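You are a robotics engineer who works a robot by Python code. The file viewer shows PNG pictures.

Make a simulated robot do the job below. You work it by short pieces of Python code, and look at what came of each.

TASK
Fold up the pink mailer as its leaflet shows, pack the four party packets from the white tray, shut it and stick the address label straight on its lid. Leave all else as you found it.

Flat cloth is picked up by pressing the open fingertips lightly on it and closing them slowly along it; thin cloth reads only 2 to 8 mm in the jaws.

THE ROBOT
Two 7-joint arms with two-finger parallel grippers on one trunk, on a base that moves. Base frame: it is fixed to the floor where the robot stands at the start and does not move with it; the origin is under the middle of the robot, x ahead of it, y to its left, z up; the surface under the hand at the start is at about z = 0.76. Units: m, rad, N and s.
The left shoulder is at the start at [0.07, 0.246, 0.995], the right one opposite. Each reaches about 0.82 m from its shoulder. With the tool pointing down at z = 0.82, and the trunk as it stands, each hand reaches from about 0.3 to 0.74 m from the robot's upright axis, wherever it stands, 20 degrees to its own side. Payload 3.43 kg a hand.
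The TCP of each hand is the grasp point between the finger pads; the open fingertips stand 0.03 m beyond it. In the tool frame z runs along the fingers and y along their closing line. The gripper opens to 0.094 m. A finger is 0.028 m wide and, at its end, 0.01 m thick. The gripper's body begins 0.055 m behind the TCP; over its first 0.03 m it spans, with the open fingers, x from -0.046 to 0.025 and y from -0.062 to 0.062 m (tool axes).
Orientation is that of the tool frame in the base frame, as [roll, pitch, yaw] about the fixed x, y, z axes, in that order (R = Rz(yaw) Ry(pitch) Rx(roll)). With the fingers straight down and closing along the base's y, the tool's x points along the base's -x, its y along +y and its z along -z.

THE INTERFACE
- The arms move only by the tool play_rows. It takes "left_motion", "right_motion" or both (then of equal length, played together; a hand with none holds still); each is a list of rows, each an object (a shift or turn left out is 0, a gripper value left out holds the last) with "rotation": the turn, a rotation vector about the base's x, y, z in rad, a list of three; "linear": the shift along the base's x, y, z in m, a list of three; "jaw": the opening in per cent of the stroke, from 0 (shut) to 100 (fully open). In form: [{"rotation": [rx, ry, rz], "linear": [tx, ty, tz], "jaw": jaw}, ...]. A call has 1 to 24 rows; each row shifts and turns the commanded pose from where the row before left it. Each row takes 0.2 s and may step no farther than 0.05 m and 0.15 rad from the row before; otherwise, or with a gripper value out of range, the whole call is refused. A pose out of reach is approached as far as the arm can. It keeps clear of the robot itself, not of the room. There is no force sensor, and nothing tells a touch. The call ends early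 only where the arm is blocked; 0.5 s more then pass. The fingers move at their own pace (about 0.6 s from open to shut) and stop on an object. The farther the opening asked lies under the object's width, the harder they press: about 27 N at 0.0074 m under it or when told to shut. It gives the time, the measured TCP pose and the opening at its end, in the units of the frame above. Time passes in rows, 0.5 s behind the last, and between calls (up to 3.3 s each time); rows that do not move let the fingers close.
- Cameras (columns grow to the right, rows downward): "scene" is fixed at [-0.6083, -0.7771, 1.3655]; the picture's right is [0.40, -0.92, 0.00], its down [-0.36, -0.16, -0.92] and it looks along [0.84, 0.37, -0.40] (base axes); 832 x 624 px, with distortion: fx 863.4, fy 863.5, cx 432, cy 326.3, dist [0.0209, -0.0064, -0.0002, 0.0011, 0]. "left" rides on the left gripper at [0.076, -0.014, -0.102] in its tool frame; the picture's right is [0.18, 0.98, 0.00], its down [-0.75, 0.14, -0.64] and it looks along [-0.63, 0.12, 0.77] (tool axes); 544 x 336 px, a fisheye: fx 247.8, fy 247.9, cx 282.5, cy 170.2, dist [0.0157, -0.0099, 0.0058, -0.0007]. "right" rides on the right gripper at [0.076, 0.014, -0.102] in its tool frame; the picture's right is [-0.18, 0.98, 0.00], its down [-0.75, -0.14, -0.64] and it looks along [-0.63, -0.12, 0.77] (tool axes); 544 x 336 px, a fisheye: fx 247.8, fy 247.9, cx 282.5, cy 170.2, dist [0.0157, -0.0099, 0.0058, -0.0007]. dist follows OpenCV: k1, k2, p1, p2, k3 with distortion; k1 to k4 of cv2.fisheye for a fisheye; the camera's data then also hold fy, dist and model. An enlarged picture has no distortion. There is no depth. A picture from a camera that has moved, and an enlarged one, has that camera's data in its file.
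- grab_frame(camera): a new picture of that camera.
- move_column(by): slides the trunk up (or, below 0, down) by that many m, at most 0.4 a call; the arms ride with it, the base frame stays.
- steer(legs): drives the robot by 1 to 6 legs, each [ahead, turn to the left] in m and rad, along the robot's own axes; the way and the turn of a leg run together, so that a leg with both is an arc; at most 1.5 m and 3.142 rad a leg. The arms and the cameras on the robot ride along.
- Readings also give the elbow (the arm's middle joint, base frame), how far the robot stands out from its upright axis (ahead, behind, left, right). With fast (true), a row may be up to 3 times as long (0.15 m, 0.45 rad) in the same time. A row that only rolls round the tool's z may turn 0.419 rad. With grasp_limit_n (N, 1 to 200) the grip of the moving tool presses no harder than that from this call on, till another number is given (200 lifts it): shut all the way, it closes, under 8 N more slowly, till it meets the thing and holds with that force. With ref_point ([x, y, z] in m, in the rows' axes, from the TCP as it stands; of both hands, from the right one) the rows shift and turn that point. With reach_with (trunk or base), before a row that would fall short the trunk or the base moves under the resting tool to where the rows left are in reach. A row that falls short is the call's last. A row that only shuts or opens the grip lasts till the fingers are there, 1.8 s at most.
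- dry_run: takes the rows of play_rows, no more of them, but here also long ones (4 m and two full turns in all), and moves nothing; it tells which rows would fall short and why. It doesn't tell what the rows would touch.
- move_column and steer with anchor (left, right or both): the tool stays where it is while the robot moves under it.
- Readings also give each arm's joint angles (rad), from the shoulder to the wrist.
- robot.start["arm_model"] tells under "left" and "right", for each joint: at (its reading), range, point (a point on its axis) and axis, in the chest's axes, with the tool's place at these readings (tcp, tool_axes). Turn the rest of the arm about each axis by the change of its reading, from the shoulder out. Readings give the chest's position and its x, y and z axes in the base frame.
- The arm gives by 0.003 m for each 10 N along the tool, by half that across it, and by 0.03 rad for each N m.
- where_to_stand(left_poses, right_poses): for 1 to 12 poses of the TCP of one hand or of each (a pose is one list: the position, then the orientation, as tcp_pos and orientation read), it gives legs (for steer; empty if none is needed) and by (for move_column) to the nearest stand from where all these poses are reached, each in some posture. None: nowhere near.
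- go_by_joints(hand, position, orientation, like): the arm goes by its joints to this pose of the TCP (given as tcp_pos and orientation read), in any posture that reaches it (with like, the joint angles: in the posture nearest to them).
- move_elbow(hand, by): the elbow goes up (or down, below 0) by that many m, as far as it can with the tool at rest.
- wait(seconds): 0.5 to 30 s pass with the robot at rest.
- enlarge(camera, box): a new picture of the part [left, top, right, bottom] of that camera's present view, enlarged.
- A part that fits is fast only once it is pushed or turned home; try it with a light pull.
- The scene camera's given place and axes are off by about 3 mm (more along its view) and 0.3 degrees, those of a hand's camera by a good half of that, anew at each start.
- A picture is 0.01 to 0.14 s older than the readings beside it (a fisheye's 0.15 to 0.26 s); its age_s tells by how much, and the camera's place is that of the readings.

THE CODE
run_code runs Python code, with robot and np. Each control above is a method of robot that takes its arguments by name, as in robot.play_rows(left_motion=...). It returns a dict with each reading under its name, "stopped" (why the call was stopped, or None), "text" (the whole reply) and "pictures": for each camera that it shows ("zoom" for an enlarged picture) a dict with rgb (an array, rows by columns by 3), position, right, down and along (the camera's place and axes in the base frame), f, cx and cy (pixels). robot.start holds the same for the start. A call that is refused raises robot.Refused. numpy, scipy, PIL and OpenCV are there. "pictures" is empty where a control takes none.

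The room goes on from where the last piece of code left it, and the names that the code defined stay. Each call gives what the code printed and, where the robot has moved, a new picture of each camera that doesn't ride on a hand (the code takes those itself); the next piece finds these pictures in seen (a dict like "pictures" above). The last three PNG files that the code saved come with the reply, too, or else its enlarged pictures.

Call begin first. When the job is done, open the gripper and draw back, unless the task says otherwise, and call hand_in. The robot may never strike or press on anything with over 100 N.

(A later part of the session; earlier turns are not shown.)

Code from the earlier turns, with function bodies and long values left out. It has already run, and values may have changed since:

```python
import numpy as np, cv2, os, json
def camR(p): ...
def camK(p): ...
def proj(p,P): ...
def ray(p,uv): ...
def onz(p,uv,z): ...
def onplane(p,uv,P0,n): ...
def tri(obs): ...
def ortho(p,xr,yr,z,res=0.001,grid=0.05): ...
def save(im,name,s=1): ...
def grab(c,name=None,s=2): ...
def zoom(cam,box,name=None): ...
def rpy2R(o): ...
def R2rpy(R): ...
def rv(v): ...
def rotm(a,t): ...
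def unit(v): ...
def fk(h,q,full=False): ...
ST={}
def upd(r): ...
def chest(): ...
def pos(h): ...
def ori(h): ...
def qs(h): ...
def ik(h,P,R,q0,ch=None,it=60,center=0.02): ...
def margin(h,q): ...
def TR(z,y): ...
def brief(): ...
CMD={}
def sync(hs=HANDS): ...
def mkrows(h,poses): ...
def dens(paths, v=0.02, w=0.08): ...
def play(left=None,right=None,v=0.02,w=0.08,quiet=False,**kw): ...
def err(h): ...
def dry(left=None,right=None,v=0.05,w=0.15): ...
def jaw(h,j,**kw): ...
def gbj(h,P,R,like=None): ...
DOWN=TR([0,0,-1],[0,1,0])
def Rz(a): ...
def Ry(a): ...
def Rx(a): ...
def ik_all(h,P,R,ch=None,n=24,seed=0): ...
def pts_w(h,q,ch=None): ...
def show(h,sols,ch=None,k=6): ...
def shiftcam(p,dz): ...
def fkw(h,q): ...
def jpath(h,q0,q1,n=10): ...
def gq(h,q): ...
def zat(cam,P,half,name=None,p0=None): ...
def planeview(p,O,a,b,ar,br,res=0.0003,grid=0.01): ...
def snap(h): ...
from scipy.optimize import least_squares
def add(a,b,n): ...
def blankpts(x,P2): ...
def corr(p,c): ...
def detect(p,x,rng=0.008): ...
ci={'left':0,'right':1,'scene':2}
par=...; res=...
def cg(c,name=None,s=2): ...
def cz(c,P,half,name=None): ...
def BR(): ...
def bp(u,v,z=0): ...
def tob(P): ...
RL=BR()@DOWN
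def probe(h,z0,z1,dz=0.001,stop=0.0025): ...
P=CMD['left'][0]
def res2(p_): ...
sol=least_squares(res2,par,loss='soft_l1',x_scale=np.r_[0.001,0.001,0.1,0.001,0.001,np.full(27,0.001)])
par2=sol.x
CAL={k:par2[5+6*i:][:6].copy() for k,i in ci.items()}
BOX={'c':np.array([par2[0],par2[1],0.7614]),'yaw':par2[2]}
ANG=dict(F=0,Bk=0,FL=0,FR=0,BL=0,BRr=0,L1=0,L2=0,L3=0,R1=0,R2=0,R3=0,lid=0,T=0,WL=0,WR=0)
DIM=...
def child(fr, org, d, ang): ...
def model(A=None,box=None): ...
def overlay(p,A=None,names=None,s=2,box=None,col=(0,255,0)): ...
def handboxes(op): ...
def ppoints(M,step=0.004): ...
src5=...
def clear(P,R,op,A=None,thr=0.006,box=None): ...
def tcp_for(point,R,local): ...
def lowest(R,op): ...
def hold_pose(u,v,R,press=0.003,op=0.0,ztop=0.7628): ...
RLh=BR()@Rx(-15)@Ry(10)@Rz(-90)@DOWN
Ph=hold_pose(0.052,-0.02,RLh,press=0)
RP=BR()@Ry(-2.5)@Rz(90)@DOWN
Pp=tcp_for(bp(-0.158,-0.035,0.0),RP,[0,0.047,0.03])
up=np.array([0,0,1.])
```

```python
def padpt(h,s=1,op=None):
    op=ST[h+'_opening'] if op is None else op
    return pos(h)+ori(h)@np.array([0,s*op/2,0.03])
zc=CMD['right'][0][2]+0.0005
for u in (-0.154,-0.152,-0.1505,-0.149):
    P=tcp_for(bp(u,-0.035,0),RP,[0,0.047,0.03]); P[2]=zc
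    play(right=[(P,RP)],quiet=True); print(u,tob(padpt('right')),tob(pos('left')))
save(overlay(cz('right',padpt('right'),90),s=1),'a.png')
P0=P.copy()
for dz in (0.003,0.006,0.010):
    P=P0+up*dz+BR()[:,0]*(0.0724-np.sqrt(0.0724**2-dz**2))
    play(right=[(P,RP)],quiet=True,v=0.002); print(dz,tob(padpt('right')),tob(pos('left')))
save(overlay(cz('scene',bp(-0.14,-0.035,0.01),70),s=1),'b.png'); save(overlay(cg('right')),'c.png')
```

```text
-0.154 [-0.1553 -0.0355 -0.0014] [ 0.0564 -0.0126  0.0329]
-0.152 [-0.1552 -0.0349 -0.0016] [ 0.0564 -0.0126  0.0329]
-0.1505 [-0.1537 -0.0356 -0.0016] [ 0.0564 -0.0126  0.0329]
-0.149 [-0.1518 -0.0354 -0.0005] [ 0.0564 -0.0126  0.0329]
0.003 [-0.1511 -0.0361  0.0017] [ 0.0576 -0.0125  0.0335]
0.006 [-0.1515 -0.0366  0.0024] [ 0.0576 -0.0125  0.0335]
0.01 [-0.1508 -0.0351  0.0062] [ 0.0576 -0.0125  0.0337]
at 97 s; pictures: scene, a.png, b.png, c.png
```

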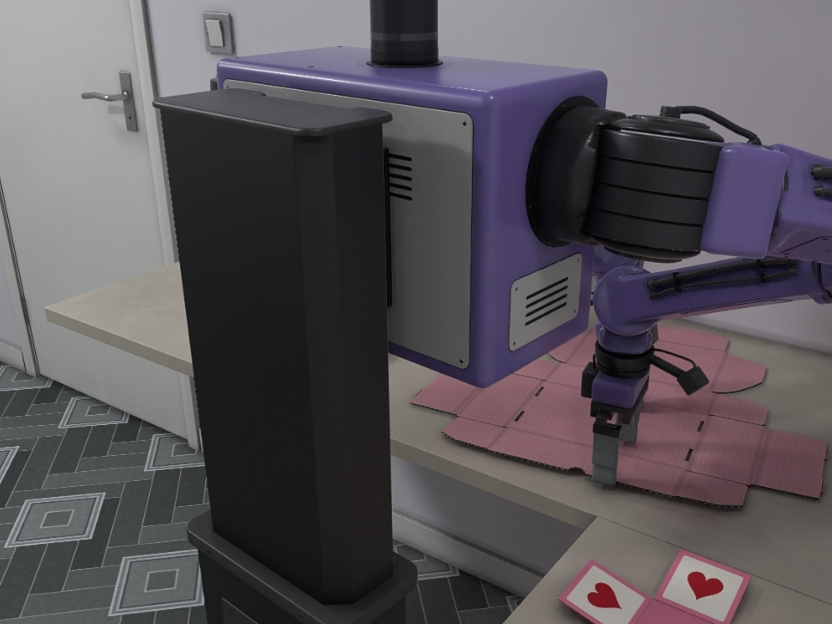

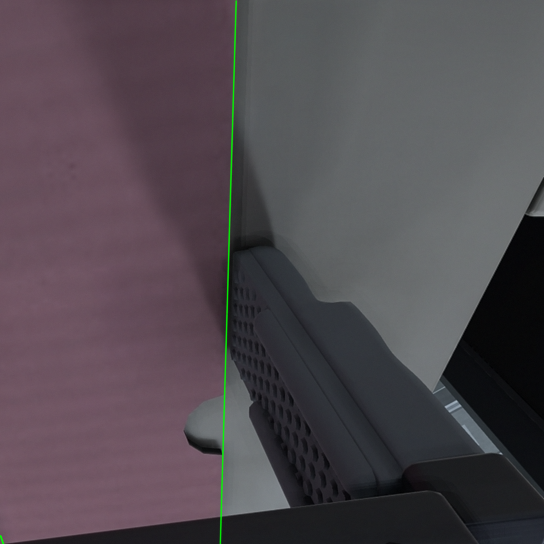

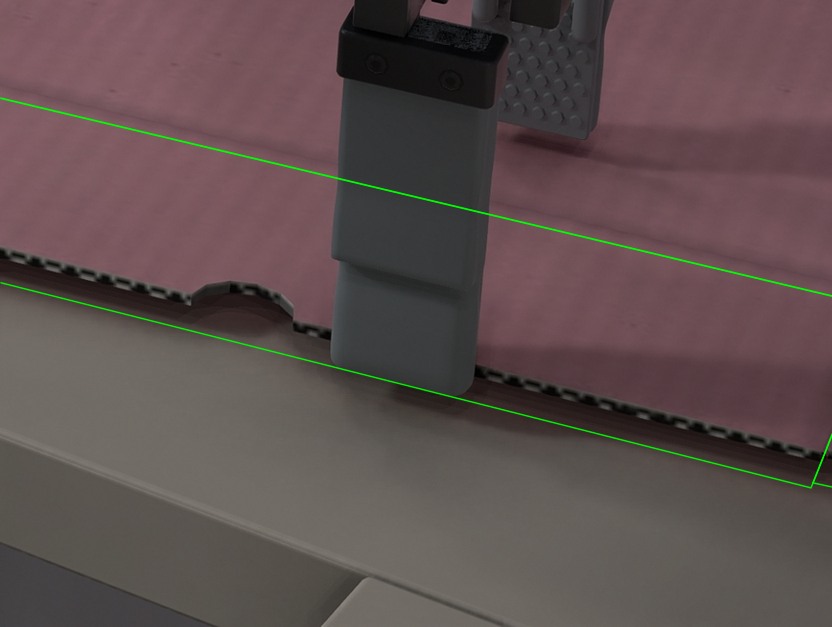

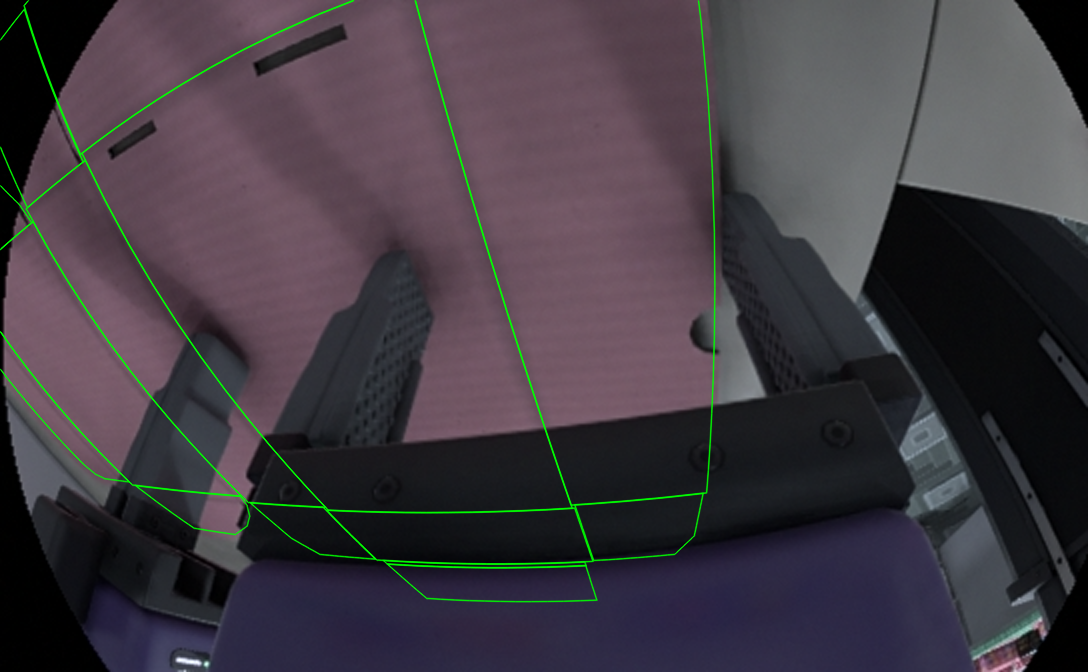

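```python
W=DIM['W']; H=DIM['H']
path=[]
for th in np.arange(10,76,5):
    t=np.radians(th); r=H-0.0025+0.0015*min(1,(th-10)/40)
    u=-W-r*np.cos(t)-0.0014*np.sin(t); z=r*np.sin(t)-0.003-0.004*th/75
    path.append((tcp_for(bp(u,-0.035,z),RP,[0,0.047,0.03]),RP))
play(right=path[:6],v=0.004); print(tob(padpt('right')),tob(pos('left')))
save(overlay(cg('right'),dict(F=35),['F','FL','FR','base']),'a.png')
play(right=path[6:],v=0.004); print(tob(padpt('right')),tob(pos('left')))
save(overlay(cz('scene',bp(-0.08,0,0.03),170),dict(F=75),['F','FL','FR','base'],s=1),'b.png'); save(overlay(cg('right'),dict(F=75),['F','FL','FR','base']),'c.png')
```

```text
right at [ 0.3598 -0.6163  0.8276] err mm [-1.3 -0.3 -1.6] rot [0.001 0.001 0.004] open 0.094 qm 0.31
[-0.1393 -0.0355  0.0342] [ 0.0578 -0.0125  0.0335]
right at [ 0.3988 -0.6177  0.8541] err mm [-1.3 -0.1 -1.3] rot [0.001 0.001 0.004] open 0.094 qm 0.39
[-0.1002 -0.0352  0.0607] [ 0.0578 -0.0125  0.0335]
at 103 s; pictures: scene, a.png, b.png, c.png
```

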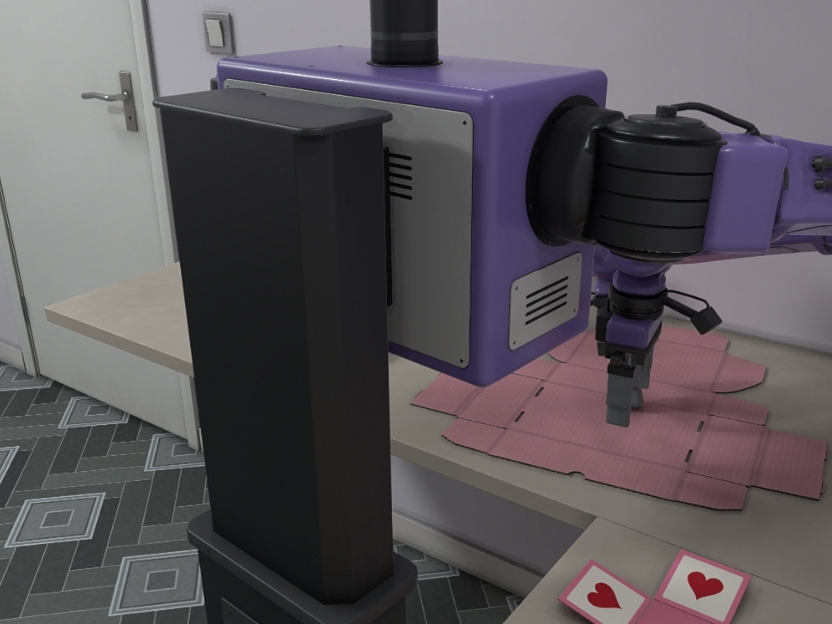

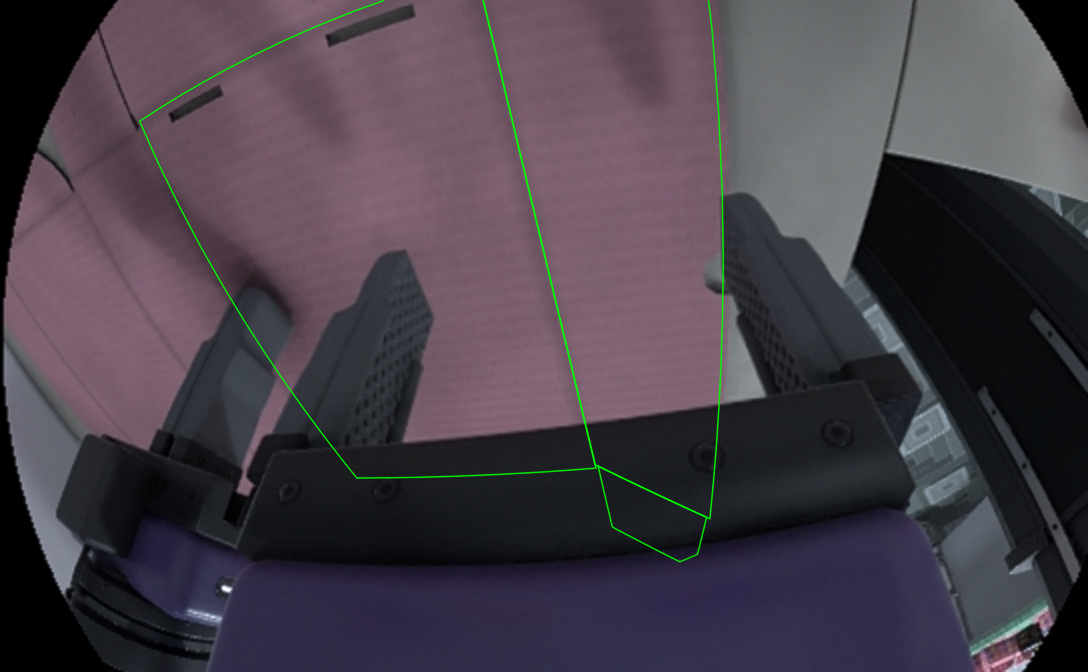

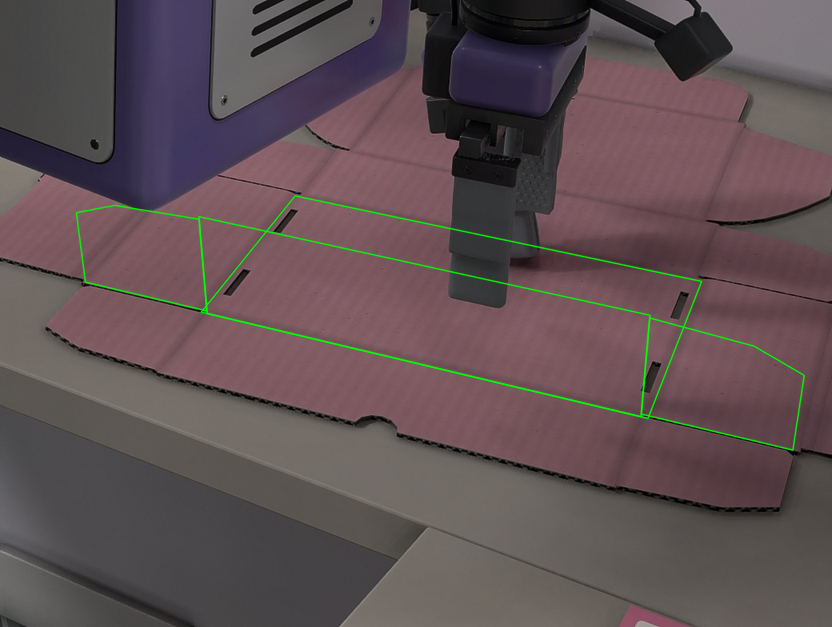

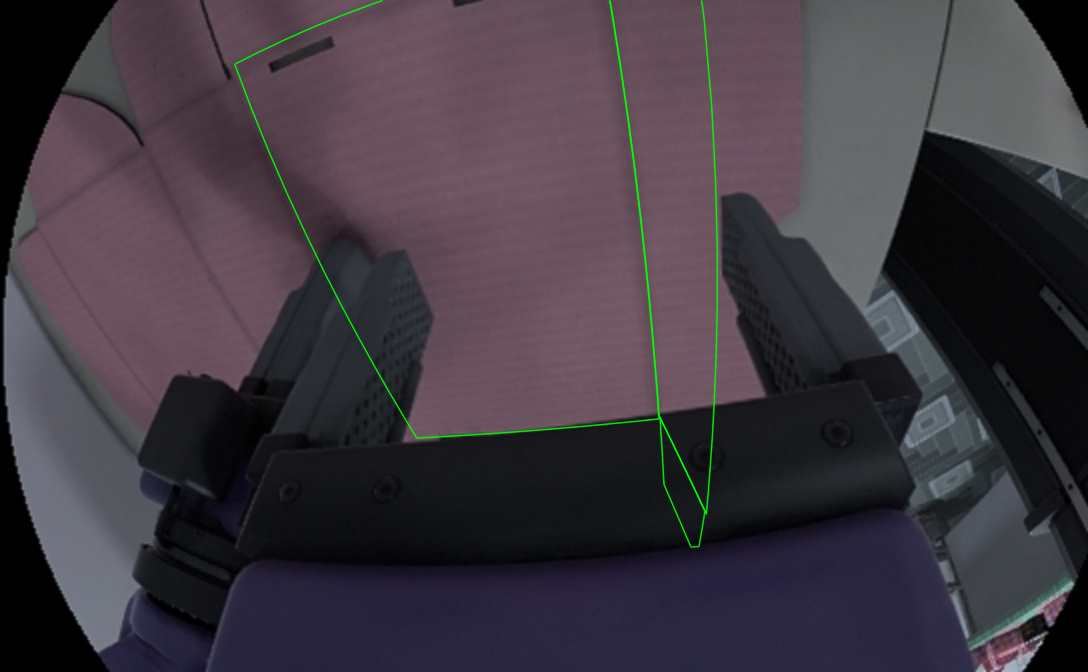

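```python
def padpose(u,v,z,R,s=1,op=0.094): return (tcp_for(bp(u,v,z),R,[0,s*op/2,0.03]),R)
play(right=[padpose(-0.160,-0.035,0.06,RP),padpose(-0.160,-0.035,0.008,RP)],v=0.02)
play(right=[padpose(-0.158,-0.035,-0.0018,RP),padpose(-0.147,-0.035,-0.0018,RP)],v=0.003); print(tob(padpt('right')),tob(pos('left')))
def arcF(ths,defi=0.0045):
    path=[]
    for th in ths:
        t=np.radians(th); r=H-defi
        path.append(padpose(-W-r*np.cos(t)-0.0014*np.sin(t),-0.035,r*np.sin(t)-0.0018,RP))
    return path
play(right=arcF([3,6,9,12]),v=0.003); print(tob(padpt('right')),tob(pos('left')))
save(overlay(cz('scene',bp(-0.13,-0.035,0.02),80),dict(F=12),['F','FL','FR','base'],s=1),'a.png')
play(right=arcF([15,18,21,25]),v=0.003); print(tob(padpt('right')),tob(pos('left')))
save(overlay(cz('scene',bp(-0.13,-0.035,0.02),80),dict(F=25),['F','FL','FR','base'],s=1),'b.png'); save(overlay(cg('right'),dict(F=25),['F','FL','FR','base']),'c.png')
```

```text
right at [ 0.3383 -0.6135  0.8011] err mm [-0.8  1.6 -0.3] rot [0.001 0.001 0.004] open 0.094 qm 0.3
right at [ 0.348  -0.6171  0.7913] err mm [-4.1 -1.5 -0.3] rot [-0.     0.013  0.006] open 0.094 qm 0.36
[-0.1514 -0.0369 -0.0015] [ 0.0577 -0.0125  0.0335]
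right at [ 0.349  -0.6161  0.8042] err mm [-4.3 -0.4 -1.5] rot [0.    0.007 0.004] open 0.094 qm 0.34
[-0.1503 -0.0358  0.0111] [ 0.0575 -0.0113  0.0344]
right at [ 0.3522 -0.6156  0.8197] err mm [-5.6  0.3 -0.6] rot [0.002 0.014 0.004] open 0.094 qm 0.32
[-0.1473 -0.0351  0.0269] [ 0.059  -0.0118  0.0354]
at 111 s; pictures: scene, a.png, b.png, c.png
```

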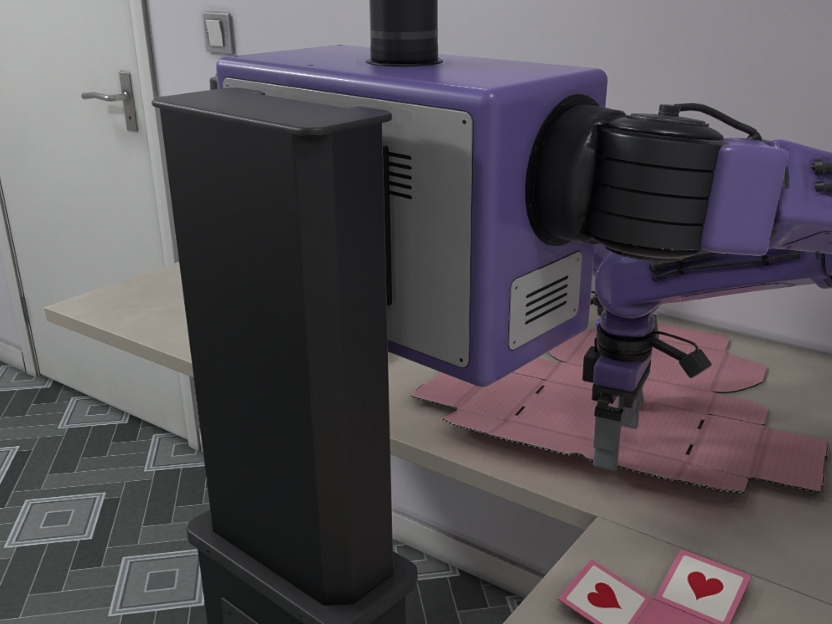

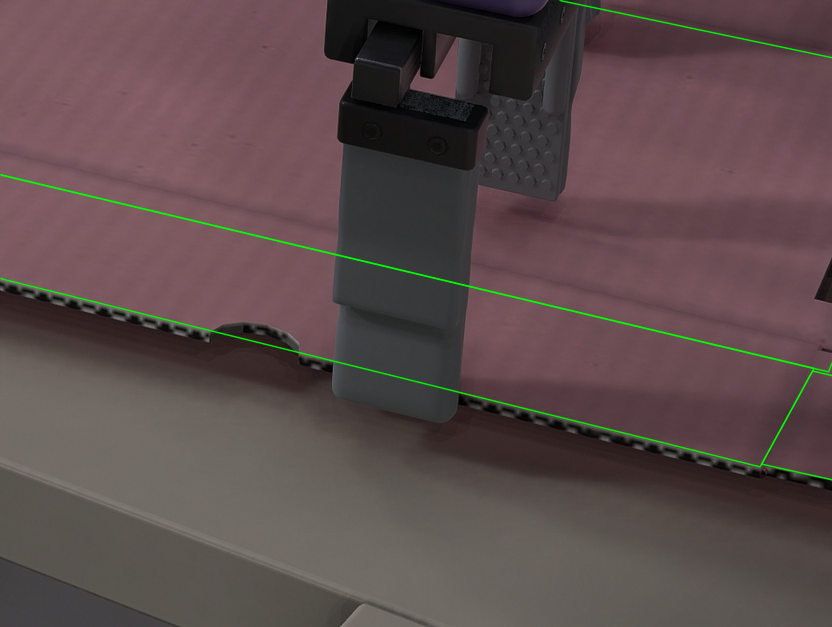

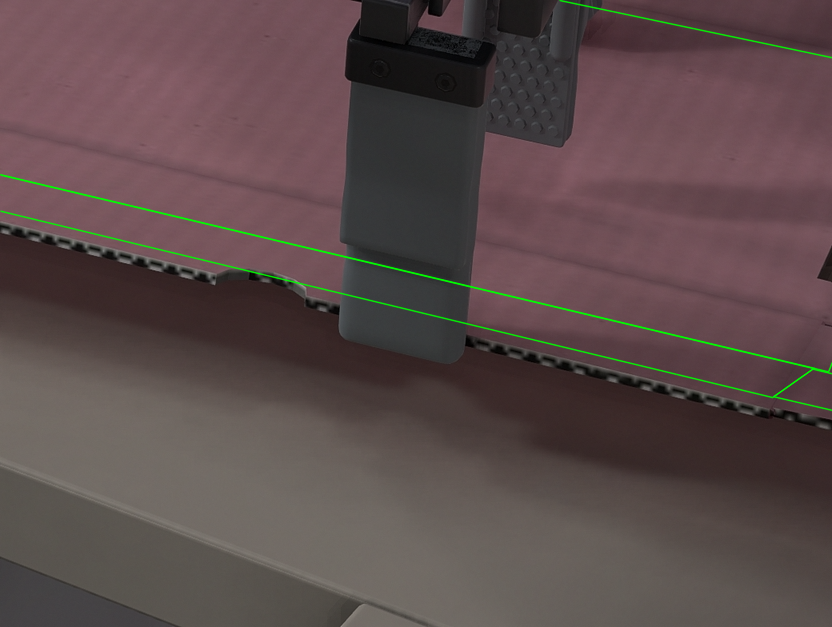

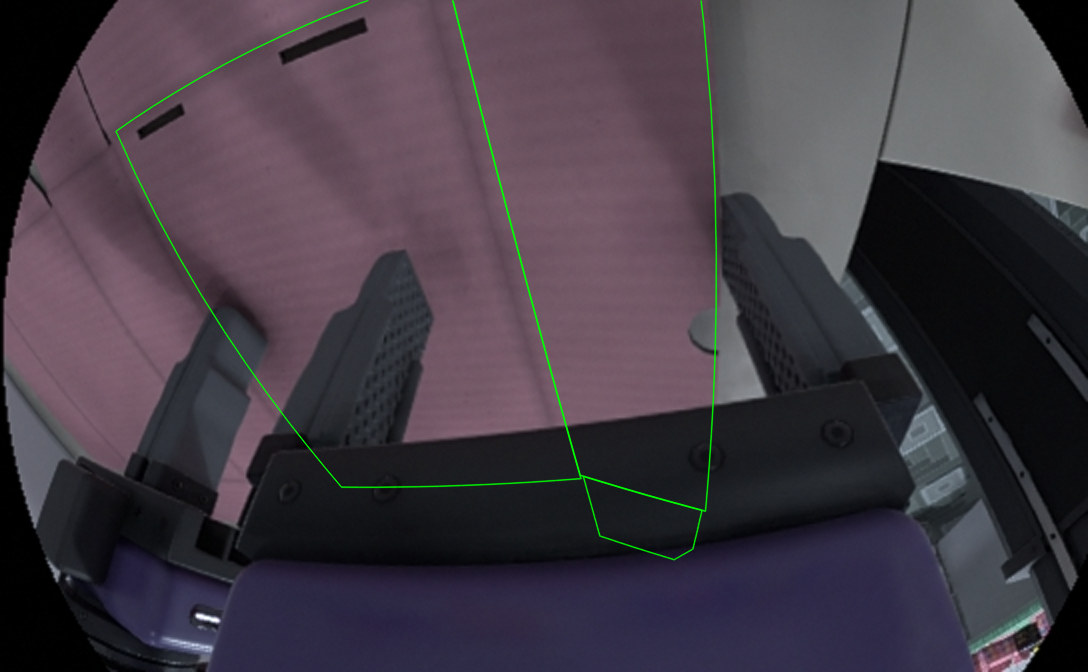

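```python
Pl,Rl=CMD['left']; play(left=[(Pl-up*0.005,Rl)],v=0.002); print(tob(padpt('right')),tob(pos('left')))
save(overlay(cz('scene',bp(-0.10,-0.035,0.02),130),dict(F=23),['F','FL','FR','base'],s=1),'b.png'); save(overlay(cg('right'),dict(F=23),['F','FL','FR','base']),'c.png')
```

```text
left at [ 0.5132 -0.5991  0.7963] err mm [ 1.8  0.5 10.5] rot [-0.002 -0.012  0.001] open 0.0001 qm 0.56
[-0.1468 -0.035   0.0271] [ 0.059  -0.0118  0.0349]
at 112 s; pictures: scene, b.png, c.png
```

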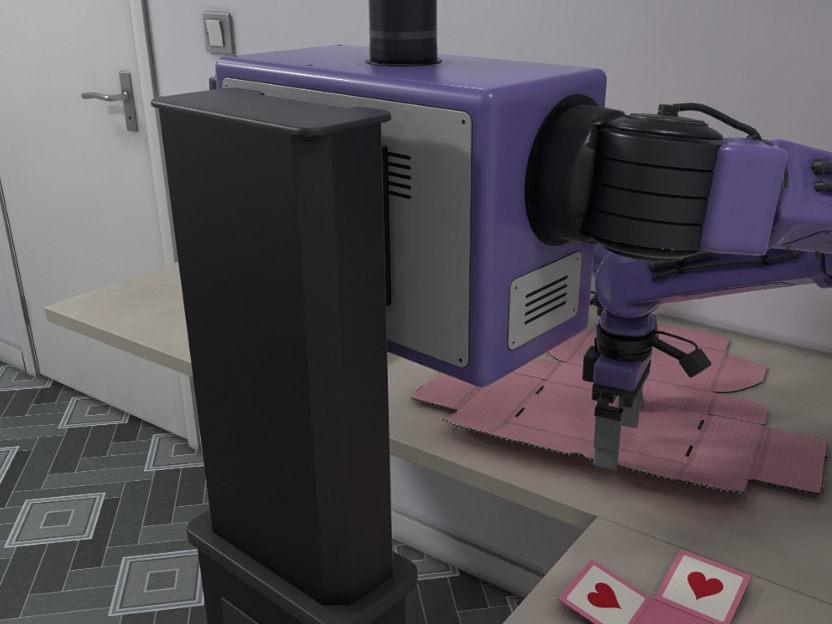

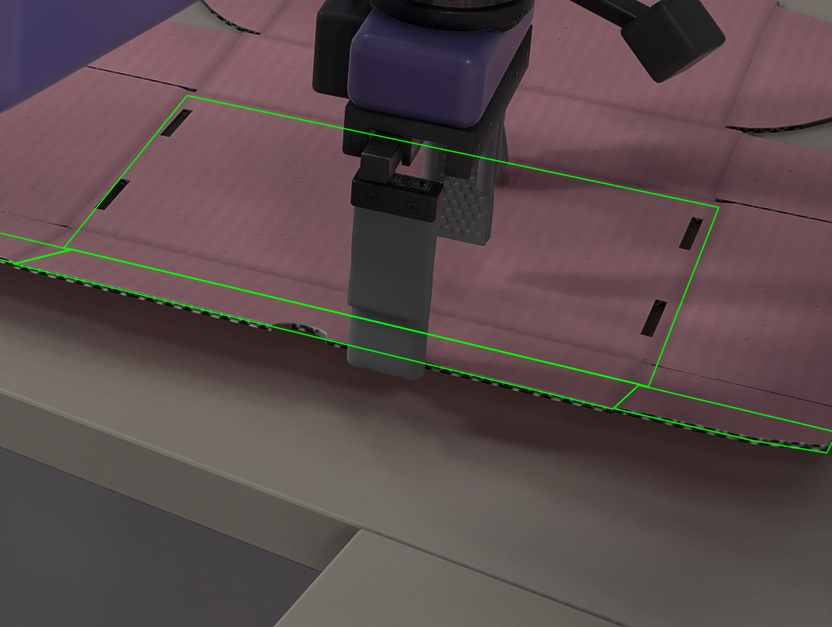

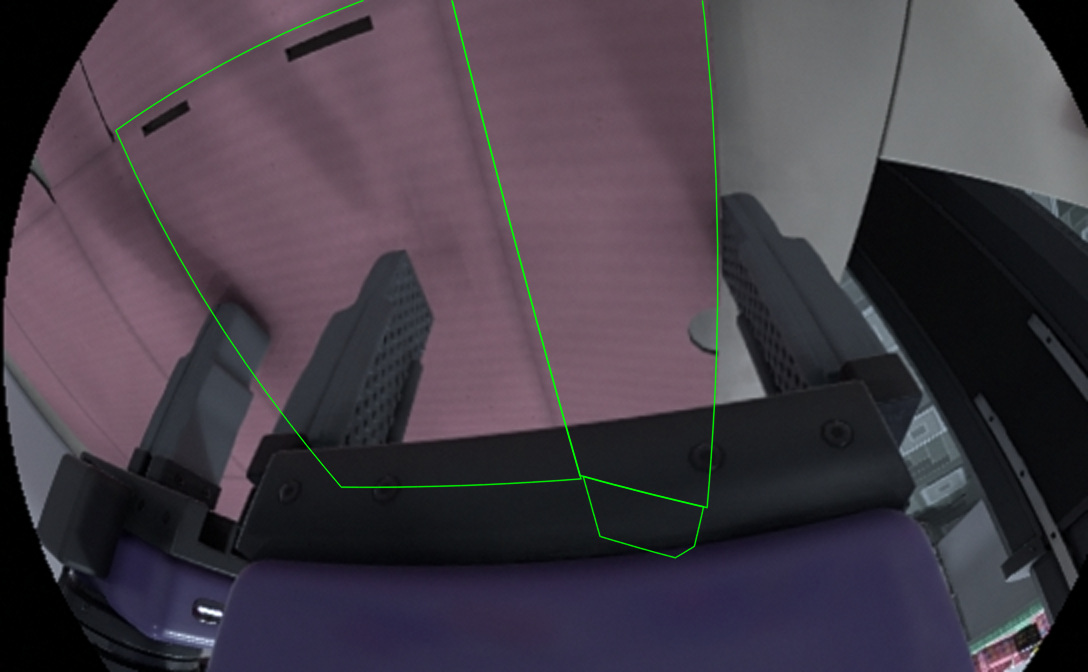

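```python
play(right=arcF([20,15,10,5],defi=0.003)+[padpose(-0.16,-0.035,0.004,RP),padpose(-0.17,-0.035,0.05,RP)],v=0.004)
Pl,Rl=CMD['left']; play(left=[(Pl+up*0.05,Rl)],v=0.01)
RLh=BR()@Ry(25)@Rz(-180)@DOWN; print(RLh)
Ph=hold_pose(0.005,0.02,RLh,press=0,op=0.094)
RC=BR()@Rz(90)@DOWN
play(left=[(Ph+up*0.05,BR()@Ry(15)@Rz(-135)@DOWN,100),(Ph+up*0.04,RLh)],right=[(None,None),(bp(-0.175,-0.035,0.09),RC,0)],w=0.12)
brief()
save(overlay(cz('scene',bp(-0.03,0,0.0),200),s=1),'a.png'); save(overlay(cg('right')),'b.png'); save(overlay(cg('left')),'c.png')
```

```text
right at [ 0.3281 -0.6148  0.8426] err mm [-1.  -0.1 -0.8] rot [0.001 0.    0.003] open 0.094 qm 0.19
left at [ 0.5115 -0.5996  0.8356] err mm [ 0.1  0.  -0.2] rot [-0.003 -0.002  0.002] open 0.0001 qm 0.59
[[ 0.9055 -0.0418 -0.4222]
 [-0.0379 -0.9991  0.0177]
 [-0.4226 -0.     -0.9063]]
left at [ 0.4738 -0.5657  0.8359] err mm [ 0.5 -0.1 -0. ] rot [ 0.002  0.005 -0.002] open 0.0935 qm 0.61
right at [ 0.2792 -0.6125  0.8497] err mm [ 0.7  0.1 -1.7] rot [ 0.003 -0.004  0.004] open 0.0 qm 0.04
left [ 0.4738 -0.5657  0.8359] z [-0.43  0.02 -0.9 ] y [-0.04 -1.   -0.  ] open 0.0935 q [ 1.4   0.2   1.27  1.34 -0.76 -1.54 -1.39] elb [ 0.5  -0.26  1.13]
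right [ 0.2792 -0.6125  0.8497] z [ 0.  0. -1.] y [-1.    0.04 -0.  ] open 0.0 q [ 1.49  0.81  1.03  2.48 -1.67 -1.49  0.37] elb [ 0.22 -0.92  1.16]
t 122.7 base [0.0784, -0.4197, -0.307] chest [0.0778, -0.4183, 1.1891] stopped None
at 123 s; pictures: scene, a.png, b.png, c.png
```

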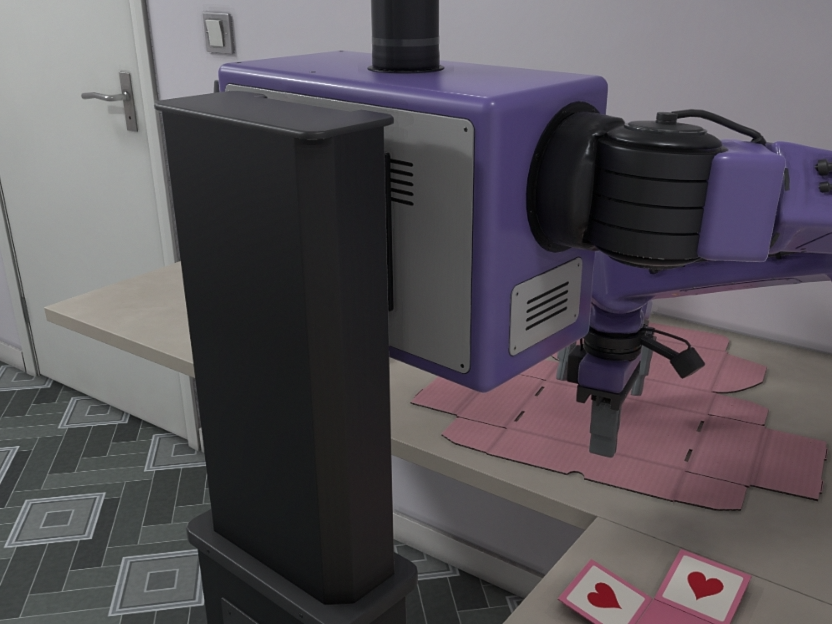

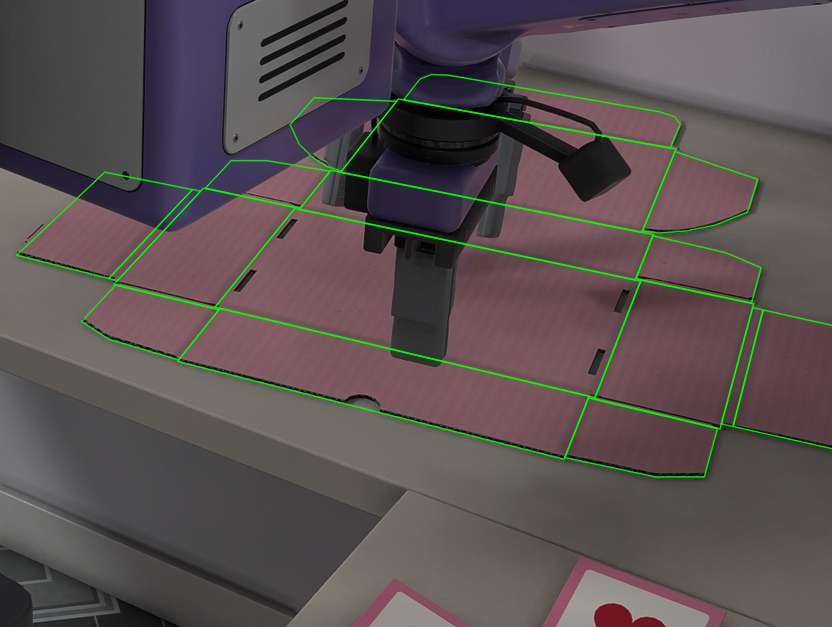

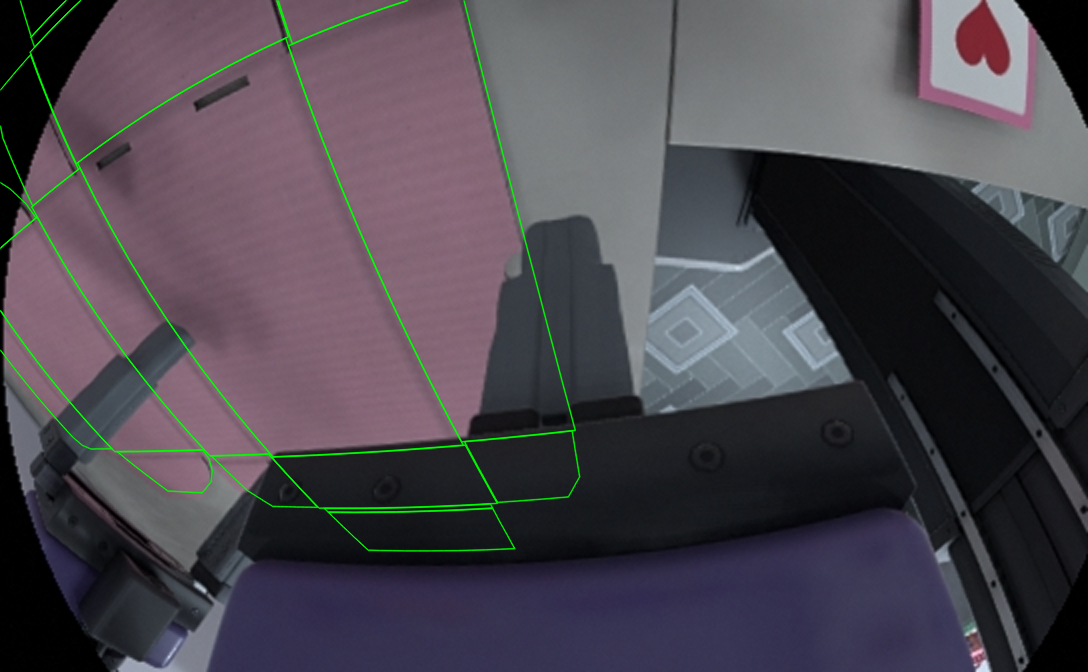

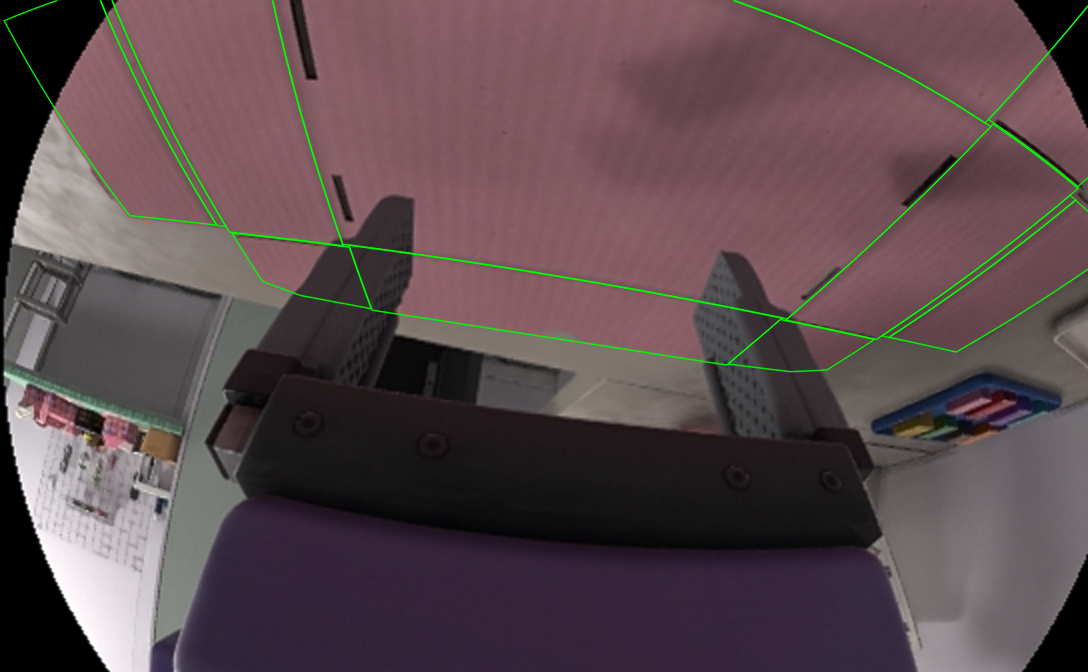

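```python
play(left=[(Ph+up*0.003,RLh)],v=0.01)
probe('left',Ph[2]+0.001,Ph[2]-0.01,dz=0.0015,stop=0.006); print(Ph)
RC=BR()@Ry(-1)@Rz(90)@DOWN
def opose(u,v,z,R): return (tcp_for(bp(u,v,z),R,[0,-0.010,0.03]),R)
def opt(): return tob(pos('right')+ori('right')@np.array([0,-0.010,0.03]))
play(right=[opose(-0.159,-0.03,0.01,RC),opose(-0.159,-0.03,-0.0022,RC)],v=0.01); print(opt())
play(right=[opose(-0.1465,-0.03,-0.0022,RC)],v=0.003); print(opt())
def arcC(ths,defi=0.0045):
    return [opose(-W-(H-defi)*np.cos(t)-0.0014*np.sin(t),-0.03,(H-defi)*np.sin(t)-0.0022,RC) for t in np.radians(ths)]
play(right=arcC([3,6,9,12,15,18,21,25]),v=0.003); print(opt(),tob(pos('left')))
save(overlay(cz('scene',bp(-0.10,-0.035,0.02),130),dict(F=25),['F','FL','FR','base'],s=1),'b.png'); save(overlay(cg('right'),dict(F=25),['F','FL','FR','base']),'c.png')
```

```text
left at [ 0.4729 -0.5642  0.7992] err mm [-0.4  1.4  0.3] rot [ 0.002  0.005 -0.002] open 0.0935 qm 0.57
[(0.7969, 0.7966), (0.7954, 0.796), (0.7939, 0.7958), (0.7924, 0.7958), (0.7909, 0.7957), (0.7894, 0.7956)]
[ 0.4733 -0.5656  0.7959]
right at [ 0.2827 -0.6074  0.7904] err mm [-1.5  0.4  1.4] rot [-0.002  0.001  0.002] open 0.0 qm 0.19
[-0.1605 -0.0297 -0.0008]
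right at [ 0.2915 -0.6078  0.7898] err mm [-5.2  0.5  0.8] rot [-0.001  0.009  0.005] open 0.0 qm 0.22
[-0.1519 -0.0297 -0.0015]
right at [ 0.3006 -0.6073  0.8181] err mm [-1.3  1.2  0.4] rot [ 0.001 -0.004  0.003] open 0.0 qm 0.16
[-0.1425 -0.0288  0.0269] [0.0187 0.0194 0.034 ]
at 134 s; pictures: scene, b.png, c.png
```

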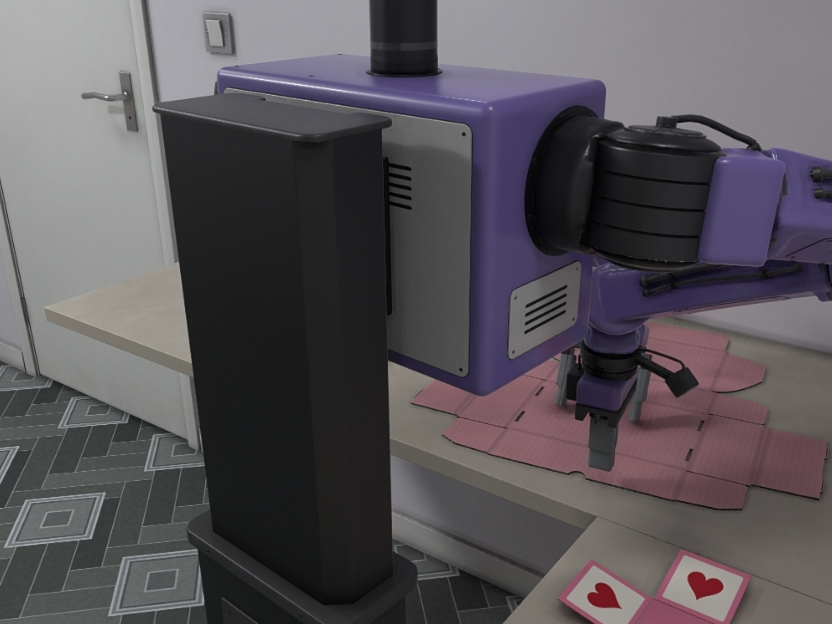

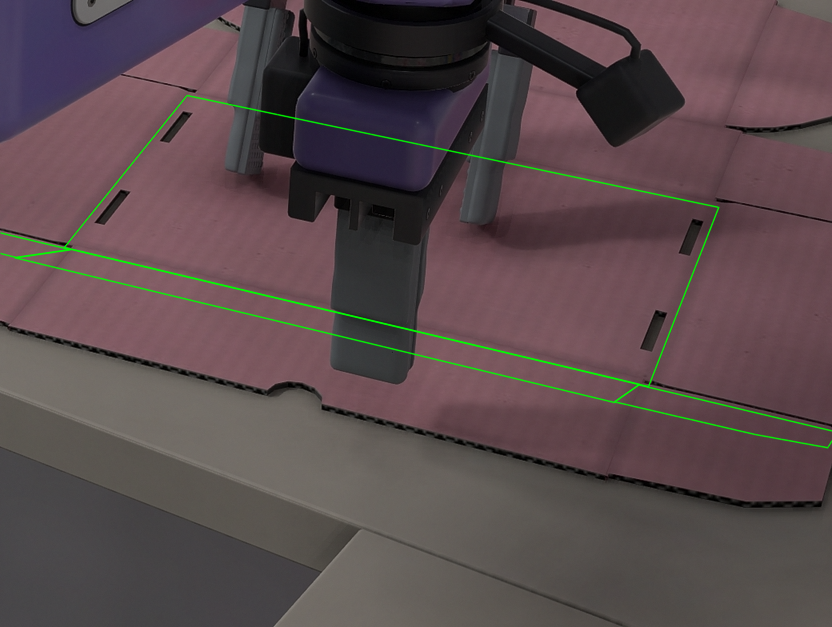

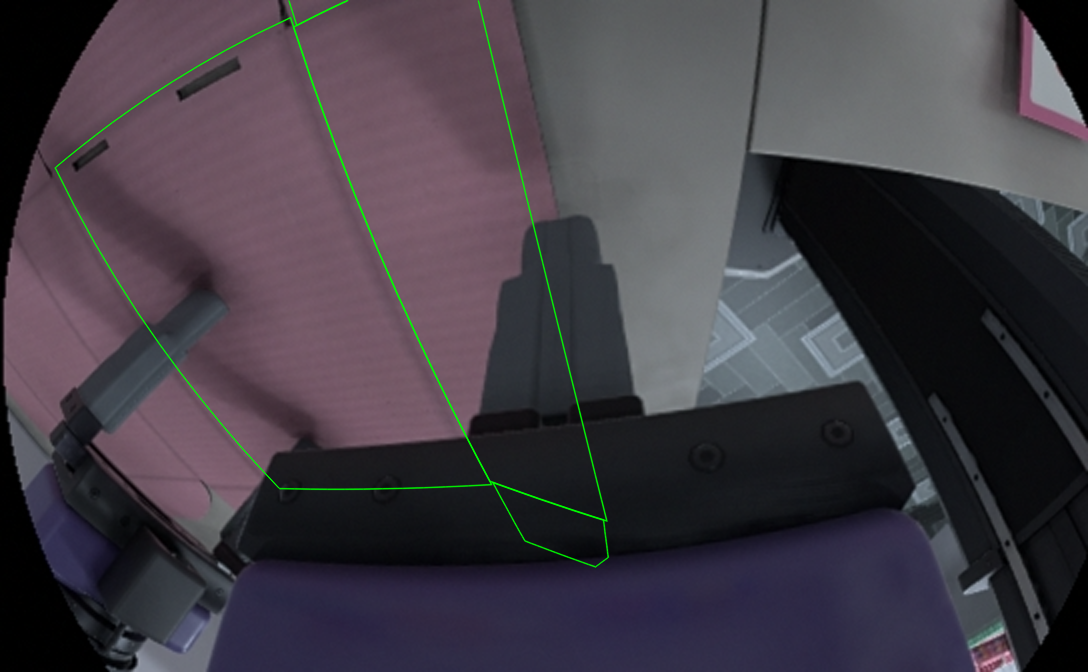

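```python
OP=0.066
def pp(u,z,v=-0.03,R=RP,op=OP): return padpose(u,v,z,R,op=op)
play(right=[pp(-0.160,0.03)+(70,),pp(-0.160,0.008)],v=0.01)
play(right=[pp(-0.158,-0.0018),pp(-0.147,-0.0018)],v=0.003); print(tob(padpt('right')),tob(pos('left')))
def arcF(ths,defi=0.0045):
    return [pp(-W-(H-defi)*np.cos(t)-0.0014*np.sin(t),(H-defi)*np.sin(t)-0.0018) for t in np.radians(ths)]
play(right=arcF([3,6,9,12,15,18,21,25]),v=0.003); print(tob(padpt('right')),tob(pos('left')))
save(overlay(cz('scene',bp(-0.10,-0.035,0.02),130),dict(F=23),['F','FL','FR','base'],s=1),'b.png'); save(overlay(cg('right'),dict(F=23),['F','FL','FR','base']),'c.png')
```

```text
right at [ 0.3263 -0.6091  0.8001] err mm [ 1.   0.4 -0.7] rot [-0.    -0.001  0.002] open 0.0662 qm 0.27
right at [ 0.3364 -0.6091  0.7918] err mm [-1.9  0.9  0.8] rot [0.    0.005 0.001] open 0.0669 qm 0.32
[-0.1495 -0.0291 -0.0009] [0.0186 0.0194 0.034 ]
right at [ 0.3443 -0.6111  0.819 ] err mm [ 0.2 -0.8 -0.7] rot [0.    0.    0.002] open 0.0663 qm 0.27
[-0.1411 -0.0308  0.0262] [0.0187 0.0194 0.034 ]
at 142 s; pictures: scene, b.png, c.png
```

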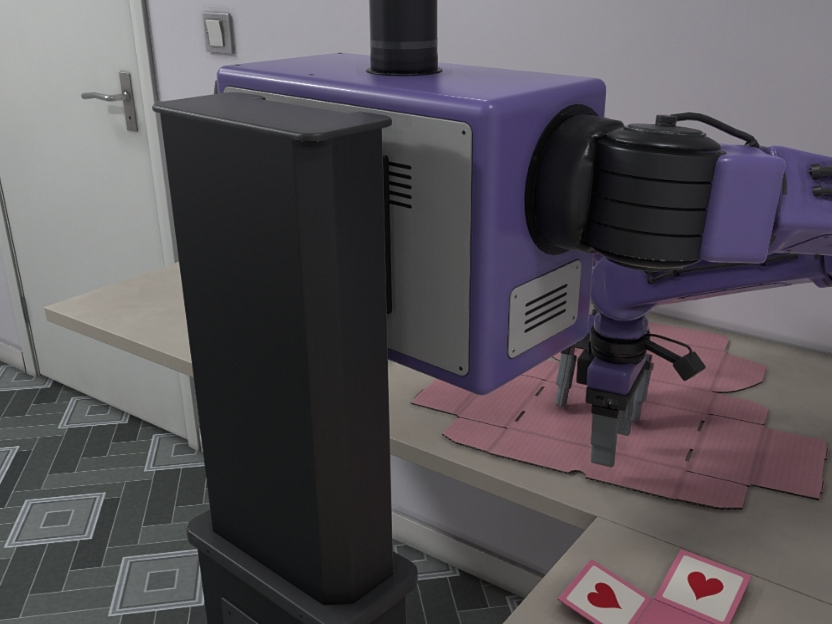

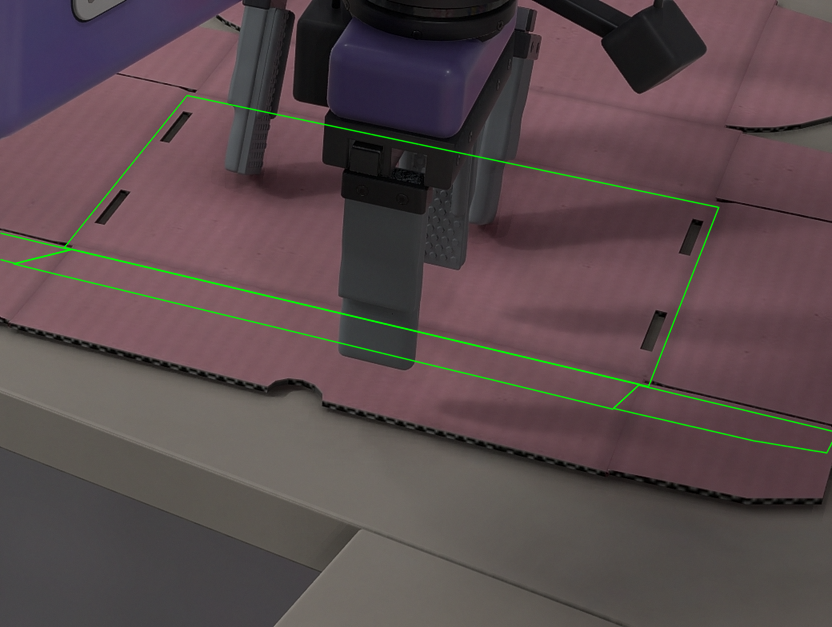

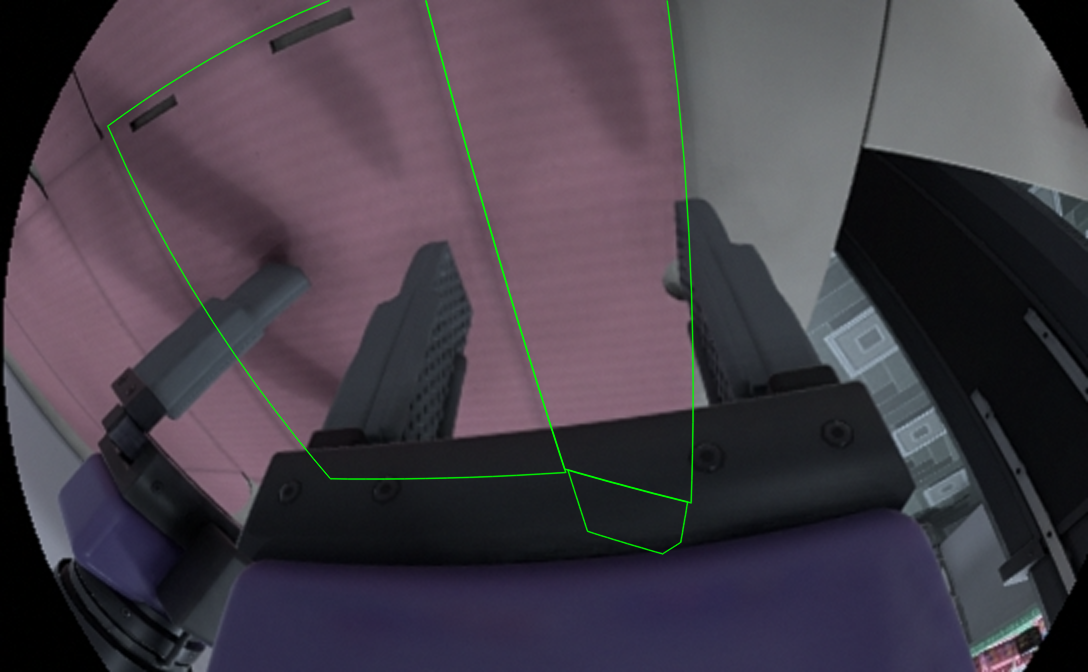

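```python
def lift_edge(h,hinge,out,R,r0,v_pt,ths,s=1,op=0.094,defi=0.0055,start=True,zoff=-0.0022,verbose=True):
    # hinge: world point on the crease at the finger's station; out: unit vector from hinge to the free edge
    loc=np.array([0,s*op/2,0.03]); out=unit(out)
    def cur():
        d=pos(h)+ori(h)@np.array([0,s*ST[h+'_opening']/2,0.03])-hinge; return np.array([d@out,d[2]])
    def go(a,z,v=0.003): return play(**{h:[(tcp_for(hinge+out*a+up*z,R,loc),R)]},v=v,quiet=True)
    if start:
        a=r0+0.004; go(a+0.003,zoff,0.005)
        for k in range(9):
            a-=0.002; go(a,zoff); c=cur()
            if verbose: print(' push',round(a,4),c,ST[h+'_opening'])
            if c[0]-a>defi-0.0008: break
        LE['r']=c[0]; LE['z0']=c[1]
    r=LE['r']
    for th in ths:
        t=np.radians(th); a=(r-defi)*np.cos(t)+0.0014*np.sin(t); z=(r-defi)*np.sin(t)+zoff*np.cos(t)+(LE['z0'])*(1-np.cos(t))
        go(a,z); c=cur(); e=(c-np.array([a,z]))@np.array([np.cos(t),np.sin(t)])
        if verbose: print(' th',th,c,'radial err',round(e*1000,1))
        if e<0.0022 and th<45: print('slipped?'); return False
    return True
LE={}
play(right=[padpose(-0.160,-0.03,0.03,RP)+(100,),padpose(-0.160,-0.03,0.008,RP)],v=0.01)
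ok=lift_edge('right',bp(-W,-0.03,0),-BR()[:,0],RP,H,None,[3,6,9,12,15,18,21,25])
save(overlay(cz('scene',bp(-0.10,-0.035,0.02),130),dict(F=23),['F','FL','FR','base'],s=1),'b.png'); save(overlay(cg('right'),dict(F=23),['F','FL','FR','base']),'c.png')
```

```text
right at [ 0.3388 -0.6096  0.8011] err mm [-0.5  0.5 -0.3] rot [-0.002 -0.002  0.002] open 0.0935 qm 0.3
 push 0.0744 [ 0.0781 -0.0012] 0.0935
 push 0.0724 [ 0.0767 -0.0016] 0.0935
 push 0.0704 [ 0.0733 -0.0012] 0.0935
 push 0.0684 [ 0.0725 -0.0013] 0.0935
 push 0.0664 [ 0.0698 -0.0026] 0.0935
 push 0.0644 [ 0.0697 -0.0025] 0.0935
 th 3 [0.0683 0.0008] radial err 4.1
 th 6 [0.0669 0.0025] radial err 2.7
 th 9 [0.0675 0.006 ] radial err 3.5
 th 12 [0.0679 0.0087] radial err 4.2
 th 15 [0.0667 0.0124] radial err 3.7
 th 18 [0.0659 0.0167] radial err 3.8
 th 21 [0.0643 0.0181] radial err 2.6
 th 25 [0.0628 0.0232] radial err 2.9
at 153 s; pictures: scene, b.png, c.png
```

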